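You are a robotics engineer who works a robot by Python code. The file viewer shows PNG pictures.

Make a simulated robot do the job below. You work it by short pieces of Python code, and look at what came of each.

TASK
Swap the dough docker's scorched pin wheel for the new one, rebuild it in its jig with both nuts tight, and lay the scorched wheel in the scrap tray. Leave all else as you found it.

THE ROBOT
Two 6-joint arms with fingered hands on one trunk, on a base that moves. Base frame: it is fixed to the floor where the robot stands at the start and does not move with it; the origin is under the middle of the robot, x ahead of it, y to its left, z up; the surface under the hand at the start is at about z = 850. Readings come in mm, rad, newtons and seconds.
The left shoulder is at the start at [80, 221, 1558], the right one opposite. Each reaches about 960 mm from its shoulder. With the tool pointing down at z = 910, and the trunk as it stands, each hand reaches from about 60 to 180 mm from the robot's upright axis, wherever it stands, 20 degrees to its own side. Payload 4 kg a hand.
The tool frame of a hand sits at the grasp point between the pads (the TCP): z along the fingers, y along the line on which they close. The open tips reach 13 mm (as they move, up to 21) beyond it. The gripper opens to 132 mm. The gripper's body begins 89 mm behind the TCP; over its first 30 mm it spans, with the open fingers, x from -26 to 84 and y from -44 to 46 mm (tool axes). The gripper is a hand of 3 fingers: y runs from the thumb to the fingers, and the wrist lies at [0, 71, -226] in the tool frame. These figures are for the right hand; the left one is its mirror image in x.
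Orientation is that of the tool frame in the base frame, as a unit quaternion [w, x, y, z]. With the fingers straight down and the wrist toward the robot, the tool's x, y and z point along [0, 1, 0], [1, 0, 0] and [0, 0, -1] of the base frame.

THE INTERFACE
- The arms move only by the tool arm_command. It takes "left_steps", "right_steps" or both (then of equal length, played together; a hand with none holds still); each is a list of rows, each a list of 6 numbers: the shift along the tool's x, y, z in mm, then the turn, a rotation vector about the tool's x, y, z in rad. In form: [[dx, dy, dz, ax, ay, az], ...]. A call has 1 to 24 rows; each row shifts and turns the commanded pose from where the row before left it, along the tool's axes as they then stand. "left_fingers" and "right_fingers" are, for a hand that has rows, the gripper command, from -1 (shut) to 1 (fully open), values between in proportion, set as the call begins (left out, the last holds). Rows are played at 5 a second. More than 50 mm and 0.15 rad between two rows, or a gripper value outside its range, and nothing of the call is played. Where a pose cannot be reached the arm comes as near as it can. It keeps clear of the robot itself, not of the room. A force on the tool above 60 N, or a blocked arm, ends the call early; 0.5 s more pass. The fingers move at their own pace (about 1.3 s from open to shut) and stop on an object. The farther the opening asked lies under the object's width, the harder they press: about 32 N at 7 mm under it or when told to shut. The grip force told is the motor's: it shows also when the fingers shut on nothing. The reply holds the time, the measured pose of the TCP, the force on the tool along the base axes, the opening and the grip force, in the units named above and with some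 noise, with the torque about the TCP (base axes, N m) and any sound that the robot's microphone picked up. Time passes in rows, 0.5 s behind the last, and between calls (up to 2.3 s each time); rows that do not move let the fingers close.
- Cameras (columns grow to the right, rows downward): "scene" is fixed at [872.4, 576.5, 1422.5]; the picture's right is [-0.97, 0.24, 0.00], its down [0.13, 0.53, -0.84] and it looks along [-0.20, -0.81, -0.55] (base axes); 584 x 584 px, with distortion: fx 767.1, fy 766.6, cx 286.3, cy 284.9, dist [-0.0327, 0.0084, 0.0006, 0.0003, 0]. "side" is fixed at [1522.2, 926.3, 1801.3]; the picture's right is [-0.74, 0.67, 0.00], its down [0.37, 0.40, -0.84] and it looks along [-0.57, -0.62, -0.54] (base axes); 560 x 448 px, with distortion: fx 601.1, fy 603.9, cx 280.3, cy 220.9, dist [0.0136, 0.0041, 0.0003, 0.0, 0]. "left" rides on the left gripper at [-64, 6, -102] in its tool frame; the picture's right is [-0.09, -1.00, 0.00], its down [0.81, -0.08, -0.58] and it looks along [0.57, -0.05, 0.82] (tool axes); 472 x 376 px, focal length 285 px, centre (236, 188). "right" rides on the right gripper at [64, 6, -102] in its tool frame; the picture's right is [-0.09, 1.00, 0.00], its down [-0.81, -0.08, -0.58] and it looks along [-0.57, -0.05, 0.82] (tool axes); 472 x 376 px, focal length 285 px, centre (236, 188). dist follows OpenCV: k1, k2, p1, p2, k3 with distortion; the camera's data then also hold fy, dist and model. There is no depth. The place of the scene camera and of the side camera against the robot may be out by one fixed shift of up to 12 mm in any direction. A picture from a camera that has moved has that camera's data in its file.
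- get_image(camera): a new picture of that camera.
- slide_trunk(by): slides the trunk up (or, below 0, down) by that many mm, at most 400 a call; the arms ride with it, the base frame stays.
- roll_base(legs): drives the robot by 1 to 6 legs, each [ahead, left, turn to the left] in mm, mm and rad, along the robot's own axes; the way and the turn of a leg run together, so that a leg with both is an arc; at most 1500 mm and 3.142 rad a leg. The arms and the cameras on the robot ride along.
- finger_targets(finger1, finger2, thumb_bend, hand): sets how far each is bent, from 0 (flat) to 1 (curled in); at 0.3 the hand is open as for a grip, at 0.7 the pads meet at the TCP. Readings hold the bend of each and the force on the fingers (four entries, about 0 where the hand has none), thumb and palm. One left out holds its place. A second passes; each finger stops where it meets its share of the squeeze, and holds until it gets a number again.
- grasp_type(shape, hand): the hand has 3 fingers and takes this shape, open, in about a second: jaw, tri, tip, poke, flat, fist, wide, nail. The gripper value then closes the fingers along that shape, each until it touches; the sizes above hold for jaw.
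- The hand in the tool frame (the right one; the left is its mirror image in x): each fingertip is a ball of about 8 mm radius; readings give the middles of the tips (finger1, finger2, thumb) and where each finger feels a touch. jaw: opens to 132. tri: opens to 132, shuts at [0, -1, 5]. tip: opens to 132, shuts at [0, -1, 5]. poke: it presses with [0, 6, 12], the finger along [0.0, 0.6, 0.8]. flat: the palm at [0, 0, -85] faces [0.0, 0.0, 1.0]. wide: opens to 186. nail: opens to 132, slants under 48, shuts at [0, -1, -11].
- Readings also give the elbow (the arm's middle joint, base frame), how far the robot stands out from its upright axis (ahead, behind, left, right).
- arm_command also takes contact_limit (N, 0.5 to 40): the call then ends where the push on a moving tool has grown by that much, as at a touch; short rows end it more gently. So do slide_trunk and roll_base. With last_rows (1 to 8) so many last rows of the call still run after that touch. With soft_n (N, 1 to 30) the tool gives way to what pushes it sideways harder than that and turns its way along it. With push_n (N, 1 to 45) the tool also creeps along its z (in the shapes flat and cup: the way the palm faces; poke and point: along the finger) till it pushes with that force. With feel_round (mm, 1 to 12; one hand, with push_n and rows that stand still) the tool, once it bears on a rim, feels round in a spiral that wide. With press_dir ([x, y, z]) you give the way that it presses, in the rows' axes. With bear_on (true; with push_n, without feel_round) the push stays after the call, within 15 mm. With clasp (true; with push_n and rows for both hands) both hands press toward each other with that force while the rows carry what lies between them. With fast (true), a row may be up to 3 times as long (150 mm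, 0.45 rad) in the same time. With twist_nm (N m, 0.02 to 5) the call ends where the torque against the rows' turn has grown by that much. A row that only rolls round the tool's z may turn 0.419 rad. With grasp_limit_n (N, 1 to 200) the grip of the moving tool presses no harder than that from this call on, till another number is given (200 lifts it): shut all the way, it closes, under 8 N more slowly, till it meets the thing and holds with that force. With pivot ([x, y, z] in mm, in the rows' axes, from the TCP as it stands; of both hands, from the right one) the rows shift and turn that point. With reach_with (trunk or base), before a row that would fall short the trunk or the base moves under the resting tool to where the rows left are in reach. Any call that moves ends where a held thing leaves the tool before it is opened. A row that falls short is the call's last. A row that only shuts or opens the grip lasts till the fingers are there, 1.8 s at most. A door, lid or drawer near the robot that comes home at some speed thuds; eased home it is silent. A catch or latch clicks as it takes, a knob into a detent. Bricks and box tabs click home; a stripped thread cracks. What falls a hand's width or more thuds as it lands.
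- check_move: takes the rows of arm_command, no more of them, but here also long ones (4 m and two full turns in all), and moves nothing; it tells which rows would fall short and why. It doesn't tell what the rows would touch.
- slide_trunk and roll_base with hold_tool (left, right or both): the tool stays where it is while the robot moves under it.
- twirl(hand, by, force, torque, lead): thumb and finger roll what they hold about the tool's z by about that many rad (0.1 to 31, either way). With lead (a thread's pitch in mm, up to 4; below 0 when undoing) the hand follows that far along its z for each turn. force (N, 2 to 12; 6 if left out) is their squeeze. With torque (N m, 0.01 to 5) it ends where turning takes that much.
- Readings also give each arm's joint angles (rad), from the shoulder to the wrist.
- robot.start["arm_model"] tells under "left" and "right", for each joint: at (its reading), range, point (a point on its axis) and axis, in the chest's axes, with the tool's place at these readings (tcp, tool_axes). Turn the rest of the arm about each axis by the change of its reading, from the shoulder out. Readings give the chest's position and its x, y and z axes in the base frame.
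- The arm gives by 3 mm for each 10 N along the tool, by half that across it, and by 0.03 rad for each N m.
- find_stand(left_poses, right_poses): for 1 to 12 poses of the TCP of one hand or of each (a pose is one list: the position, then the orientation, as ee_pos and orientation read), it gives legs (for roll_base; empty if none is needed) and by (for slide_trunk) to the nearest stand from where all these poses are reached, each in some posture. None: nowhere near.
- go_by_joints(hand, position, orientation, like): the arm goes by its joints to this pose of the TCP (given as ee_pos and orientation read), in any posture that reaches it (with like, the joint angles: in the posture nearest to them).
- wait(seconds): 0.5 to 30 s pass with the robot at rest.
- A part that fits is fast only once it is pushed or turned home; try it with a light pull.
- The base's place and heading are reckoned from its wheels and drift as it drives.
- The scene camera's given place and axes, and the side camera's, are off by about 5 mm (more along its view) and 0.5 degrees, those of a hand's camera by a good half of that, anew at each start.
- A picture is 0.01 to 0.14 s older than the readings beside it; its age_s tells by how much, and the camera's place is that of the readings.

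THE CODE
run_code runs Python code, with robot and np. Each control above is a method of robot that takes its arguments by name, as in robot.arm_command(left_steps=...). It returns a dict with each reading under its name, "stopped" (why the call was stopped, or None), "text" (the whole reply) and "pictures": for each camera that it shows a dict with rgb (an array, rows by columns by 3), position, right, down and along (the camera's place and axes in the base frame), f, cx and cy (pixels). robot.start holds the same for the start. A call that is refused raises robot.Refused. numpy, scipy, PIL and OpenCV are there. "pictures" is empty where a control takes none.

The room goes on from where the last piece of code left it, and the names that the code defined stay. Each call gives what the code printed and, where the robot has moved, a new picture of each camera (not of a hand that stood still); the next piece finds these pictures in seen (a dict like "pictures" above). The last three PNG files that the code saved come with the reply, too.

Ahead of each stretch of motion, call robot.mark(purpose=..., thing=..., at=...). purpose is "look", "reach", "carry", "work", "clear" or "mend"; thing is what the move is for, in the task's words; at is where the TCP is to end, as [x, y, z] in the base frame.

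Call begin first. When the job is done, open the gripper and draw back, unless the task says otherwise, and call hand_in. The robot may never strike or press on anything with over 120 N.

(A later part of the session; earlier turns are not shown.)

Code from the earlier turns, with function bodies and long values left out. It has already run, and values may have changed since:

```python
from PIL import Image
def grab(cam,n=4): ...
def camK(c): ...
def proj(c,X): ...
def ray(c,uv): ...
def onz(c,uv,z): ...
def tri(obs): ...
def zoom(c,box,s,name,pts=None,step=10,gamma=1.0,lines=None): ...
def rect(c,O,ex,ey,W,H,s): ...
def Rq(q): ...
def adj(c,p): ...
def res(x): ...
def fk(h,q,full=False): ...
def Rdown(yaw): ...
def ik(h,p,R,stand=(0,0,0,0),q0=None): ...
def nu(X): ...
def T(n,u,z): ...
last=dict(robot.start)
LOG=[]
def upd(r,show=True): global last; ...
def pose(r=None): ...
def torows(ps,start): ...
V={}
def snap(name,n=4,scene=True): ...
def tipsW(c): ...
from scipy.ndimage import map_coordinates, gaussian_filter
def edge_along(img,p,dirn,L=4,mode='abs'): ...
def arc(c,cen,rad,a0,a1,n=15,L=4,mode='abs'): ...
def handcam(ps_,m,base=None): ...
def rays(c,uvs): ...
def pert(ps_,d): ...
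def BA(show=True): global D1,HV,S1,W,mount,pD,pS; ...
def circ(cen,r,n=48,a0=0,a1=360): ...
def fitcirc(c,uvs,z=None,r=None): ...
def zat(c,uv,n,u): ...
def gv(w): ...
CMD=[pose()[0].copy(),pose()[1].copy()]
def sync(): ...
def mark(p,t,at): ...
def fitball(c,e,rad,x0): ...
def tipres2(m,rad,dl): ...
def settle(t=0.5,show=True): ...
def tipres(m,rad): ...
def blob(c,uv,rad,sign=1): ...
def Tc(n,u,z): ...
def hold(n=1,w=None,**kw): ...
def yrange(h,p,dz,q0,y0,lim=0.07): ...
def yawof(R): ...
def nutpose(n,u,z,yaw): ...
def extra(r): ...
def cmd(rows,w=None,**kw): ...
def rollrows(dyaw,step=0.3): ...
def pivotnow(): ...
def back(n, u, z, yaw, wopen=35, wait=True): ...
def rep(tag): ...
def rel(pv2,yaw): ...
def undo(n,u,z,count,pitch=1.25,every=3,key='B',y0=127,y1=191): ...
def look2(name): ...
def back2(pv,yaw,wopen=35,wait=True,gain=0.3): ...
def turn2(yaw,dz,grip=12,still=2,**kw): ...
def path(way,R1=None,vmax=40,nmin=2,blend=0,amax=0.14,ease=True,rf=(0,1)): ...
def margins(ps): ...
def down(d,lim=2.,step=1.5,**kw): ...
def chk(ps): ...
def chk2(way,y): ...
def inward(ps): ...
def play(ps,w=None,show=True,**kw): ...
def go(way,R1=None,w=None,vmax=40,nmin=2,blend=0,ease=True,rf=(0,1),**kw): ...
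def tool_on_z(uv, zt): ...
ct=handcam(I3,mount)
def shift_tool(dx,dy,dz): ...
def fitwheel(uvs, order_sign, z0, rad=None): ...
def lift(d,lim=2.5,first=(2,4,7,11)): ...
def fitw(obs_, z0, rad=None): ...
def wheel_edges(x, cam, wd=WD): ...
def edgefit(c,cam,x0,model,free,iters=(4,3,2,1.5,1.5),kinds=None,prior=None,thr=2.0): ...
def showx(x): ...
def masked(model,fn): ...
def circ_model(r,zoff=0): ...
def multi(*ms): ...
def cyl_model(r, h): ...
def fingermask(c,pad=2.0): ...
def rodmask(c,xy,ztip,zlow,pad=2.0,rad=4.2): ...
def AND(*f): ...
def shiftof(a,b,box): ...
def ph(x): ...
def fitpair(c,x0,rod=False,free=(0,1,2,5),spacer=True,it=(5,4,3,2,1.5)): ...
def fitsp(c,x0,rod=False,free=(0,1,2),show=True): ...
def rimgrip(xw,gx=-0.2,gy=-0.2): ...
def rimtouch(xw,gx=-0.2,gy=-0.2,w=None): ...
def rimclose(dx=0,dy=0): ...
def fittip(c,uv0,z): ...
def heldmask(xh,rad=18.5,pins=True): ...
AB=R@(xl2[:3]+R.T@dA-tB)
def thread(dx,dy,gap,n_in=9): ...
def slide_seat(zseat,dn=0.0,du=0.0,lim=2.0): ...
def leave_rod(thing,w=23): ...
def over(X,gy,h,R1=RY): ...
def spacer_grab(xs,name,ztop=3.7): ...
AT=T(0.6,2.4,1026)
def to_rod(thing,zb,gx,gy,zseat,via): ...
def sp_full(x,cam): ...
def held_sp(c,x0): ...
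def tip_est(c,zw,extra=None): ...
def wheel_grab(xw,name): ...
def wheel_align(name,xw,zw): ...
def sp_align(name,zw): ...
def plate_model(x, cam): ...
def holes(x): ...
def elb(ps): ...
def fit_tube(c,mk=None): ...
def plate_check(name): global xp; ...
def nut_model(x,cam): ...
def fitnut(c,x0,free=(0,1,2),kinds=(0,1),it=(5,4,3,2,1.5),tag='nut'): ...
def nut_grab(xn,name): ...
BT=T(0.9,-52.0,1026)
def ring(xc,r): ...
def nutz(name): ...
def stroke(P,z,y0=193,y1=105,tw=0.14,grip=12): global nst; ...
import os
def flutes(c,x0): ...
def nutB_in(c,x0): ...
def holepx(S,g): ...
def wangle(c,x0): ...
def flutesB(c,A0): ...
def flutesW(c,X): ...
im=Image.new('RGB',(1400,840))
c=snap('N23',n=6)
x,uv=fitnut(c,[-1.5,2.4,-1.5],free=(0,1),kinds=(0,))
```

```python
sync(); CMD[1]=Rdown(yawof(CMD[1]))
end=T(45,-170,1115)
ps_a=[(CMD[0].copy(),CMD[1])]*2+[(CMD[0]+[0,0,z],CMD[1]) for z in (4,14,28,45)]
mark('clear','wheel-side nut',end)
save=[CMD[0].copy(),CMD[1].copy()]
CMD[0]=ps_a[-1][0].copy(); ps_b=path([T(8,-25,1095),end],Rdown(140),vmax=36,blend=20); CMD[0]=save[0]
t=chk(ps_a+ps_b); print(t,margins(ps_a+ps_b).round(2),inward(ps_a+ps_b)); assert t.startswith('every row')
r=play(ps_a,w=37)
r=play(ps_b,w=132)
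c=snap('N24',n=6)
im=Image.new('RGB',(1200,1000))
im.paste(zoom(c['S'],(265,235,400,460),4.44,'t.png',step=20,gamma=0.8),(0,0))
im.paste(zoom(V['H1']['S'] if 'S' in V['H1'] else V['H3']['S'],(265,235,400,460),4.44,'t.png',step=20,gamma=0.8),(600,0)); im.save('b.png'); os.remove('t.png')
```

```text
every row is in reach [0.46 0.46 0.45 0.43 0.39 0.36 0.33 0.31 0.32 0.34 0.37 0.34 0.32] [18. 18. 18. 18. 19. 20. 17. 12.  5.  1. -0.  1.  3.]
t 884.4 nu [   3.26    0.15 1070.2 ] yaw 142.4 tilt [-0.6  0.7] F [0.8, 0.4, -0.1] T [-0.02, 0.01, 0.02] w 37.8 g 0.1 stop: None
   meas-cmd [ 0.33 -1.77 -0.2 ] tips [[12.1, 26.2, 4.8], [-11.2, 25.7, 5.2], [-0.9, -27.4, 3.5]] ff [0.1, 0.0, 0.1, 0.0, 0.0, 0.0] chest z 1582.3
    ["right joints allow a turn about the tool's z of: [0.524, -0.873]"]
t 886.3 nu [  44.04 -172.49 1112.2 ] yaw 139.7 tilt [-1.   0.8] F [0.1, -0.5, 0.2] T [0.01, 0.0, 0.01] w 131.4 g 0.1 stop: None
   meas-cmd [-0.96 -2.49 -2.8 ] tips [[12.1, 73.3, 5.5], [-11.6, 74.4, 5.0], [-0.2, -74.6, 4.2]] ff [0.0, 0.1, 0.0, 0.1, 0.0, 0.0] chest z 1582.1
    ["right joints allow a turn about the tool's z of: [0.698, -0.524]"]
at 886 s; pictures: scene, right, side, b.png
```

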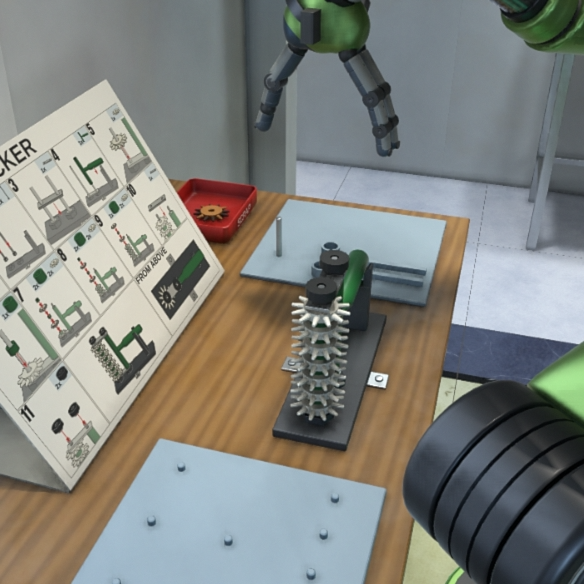

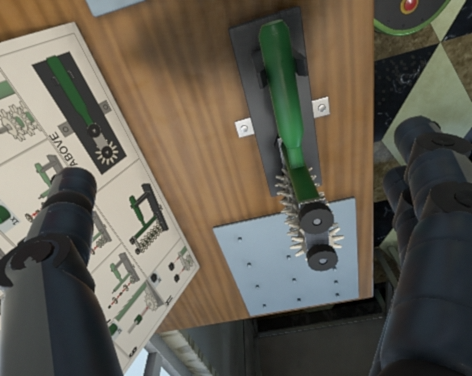

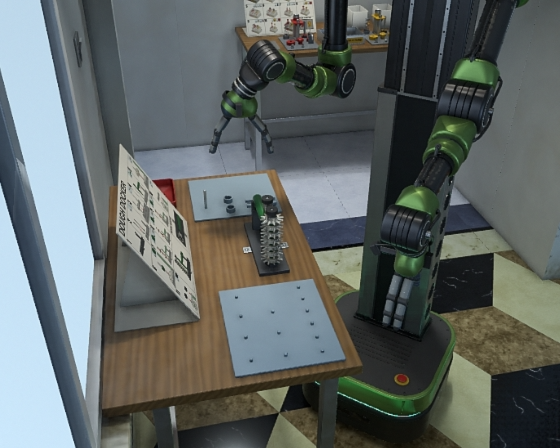

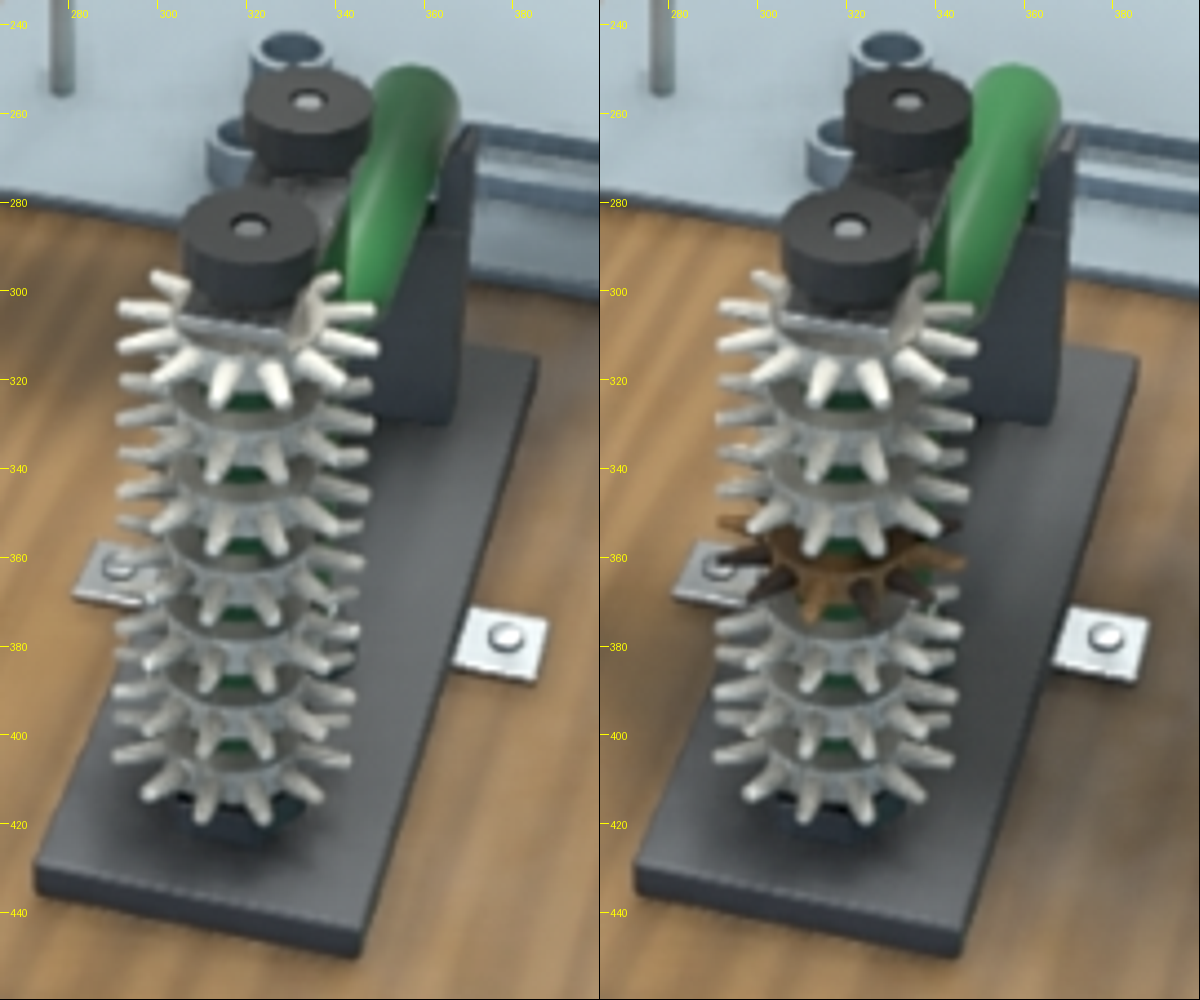

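```python
s0=robot.start['pictures']; print(list(s0))
sc=grab('scene',4); sd=grab('side',4)
im=Image.new('RGB',(1168,1032))
im.paste(Image.fromarray(np.array(s0['scene']['rgb'],np.uint8)),(0,0)); im.paste(Image.fromarray(np.array(sc['rgb'],np.uint8)),(584,0))
im.paste(Image.fromarray(np.array(s0['side']['rgb'],np.uint8)),(0,584)); im.paste(Image.fromarray(np.array(sd['rgb'],np.uint8)),(584,584)); im.save('a.png')
zoom(sc,(165,165,275,255),9,'b.png',step=20)
print([ (l['time_s'],[x for x in l['text'].split('\n') if 'sound' in x.lower() or 'thud' in x.lower() or 'crack' in x.lower() or 'heard' in x.lower()]) for l in LOG if any(w in l['text'].lower() for w in ('sound','thud','crack','heard'))])
```

```text
['scene', 'right', 'left', 'side']
[]
at 886 s; pictures: a.png, b.png
```

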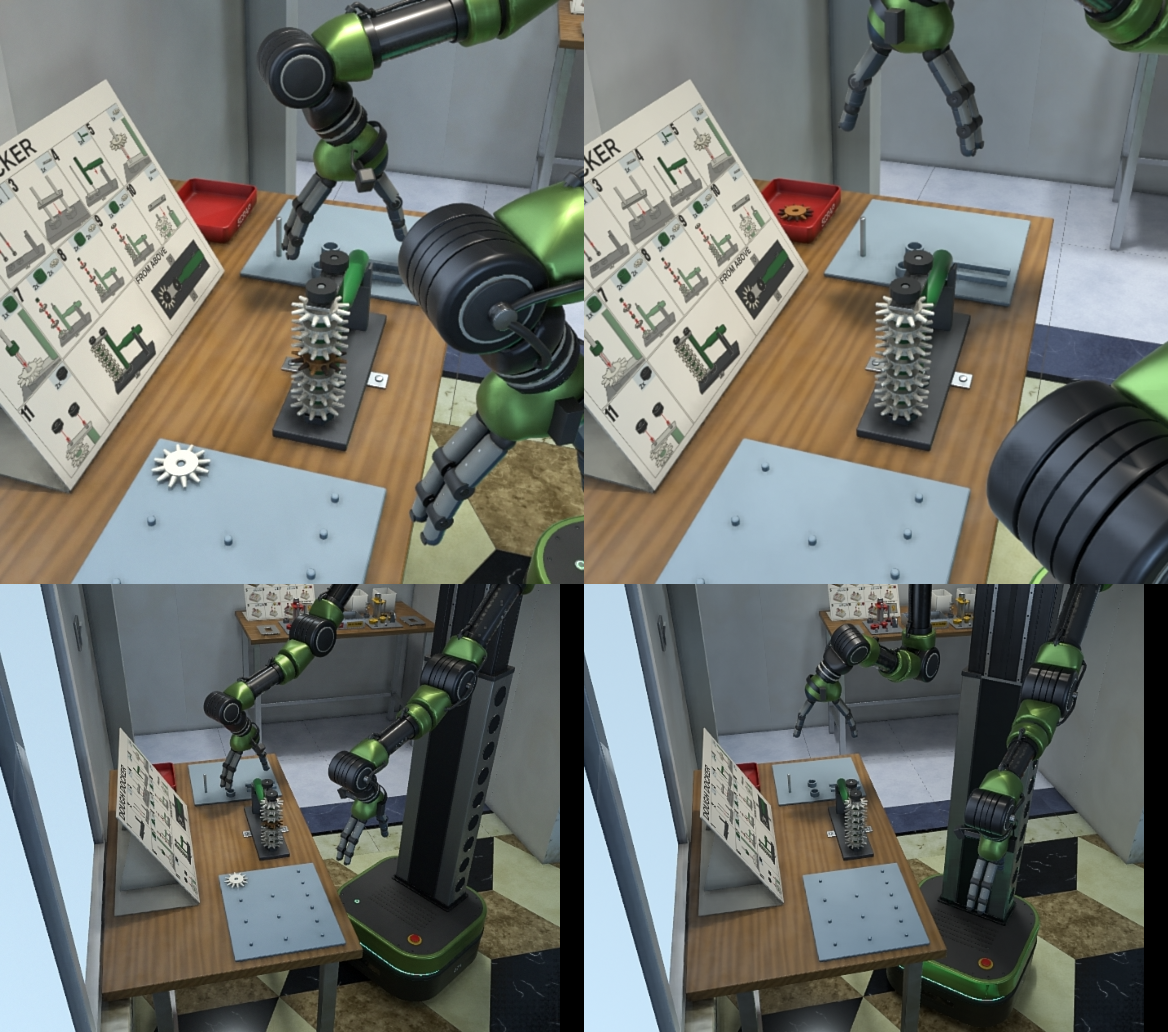

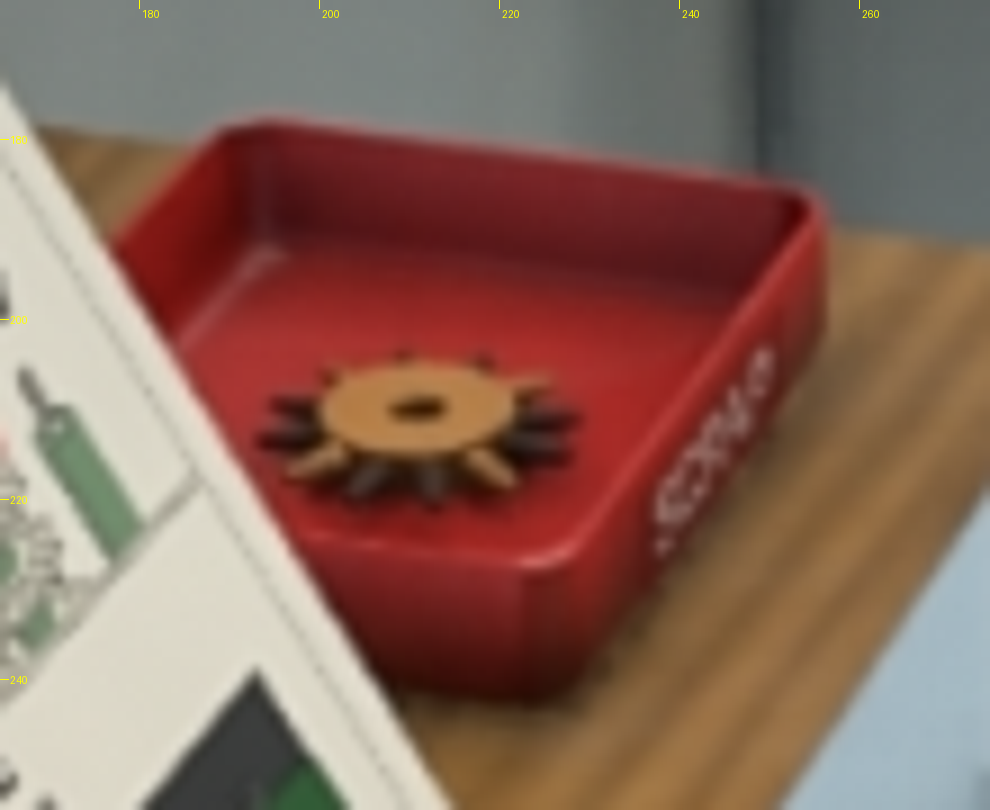

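Request:
hand_in()

```text
Handed in.
```

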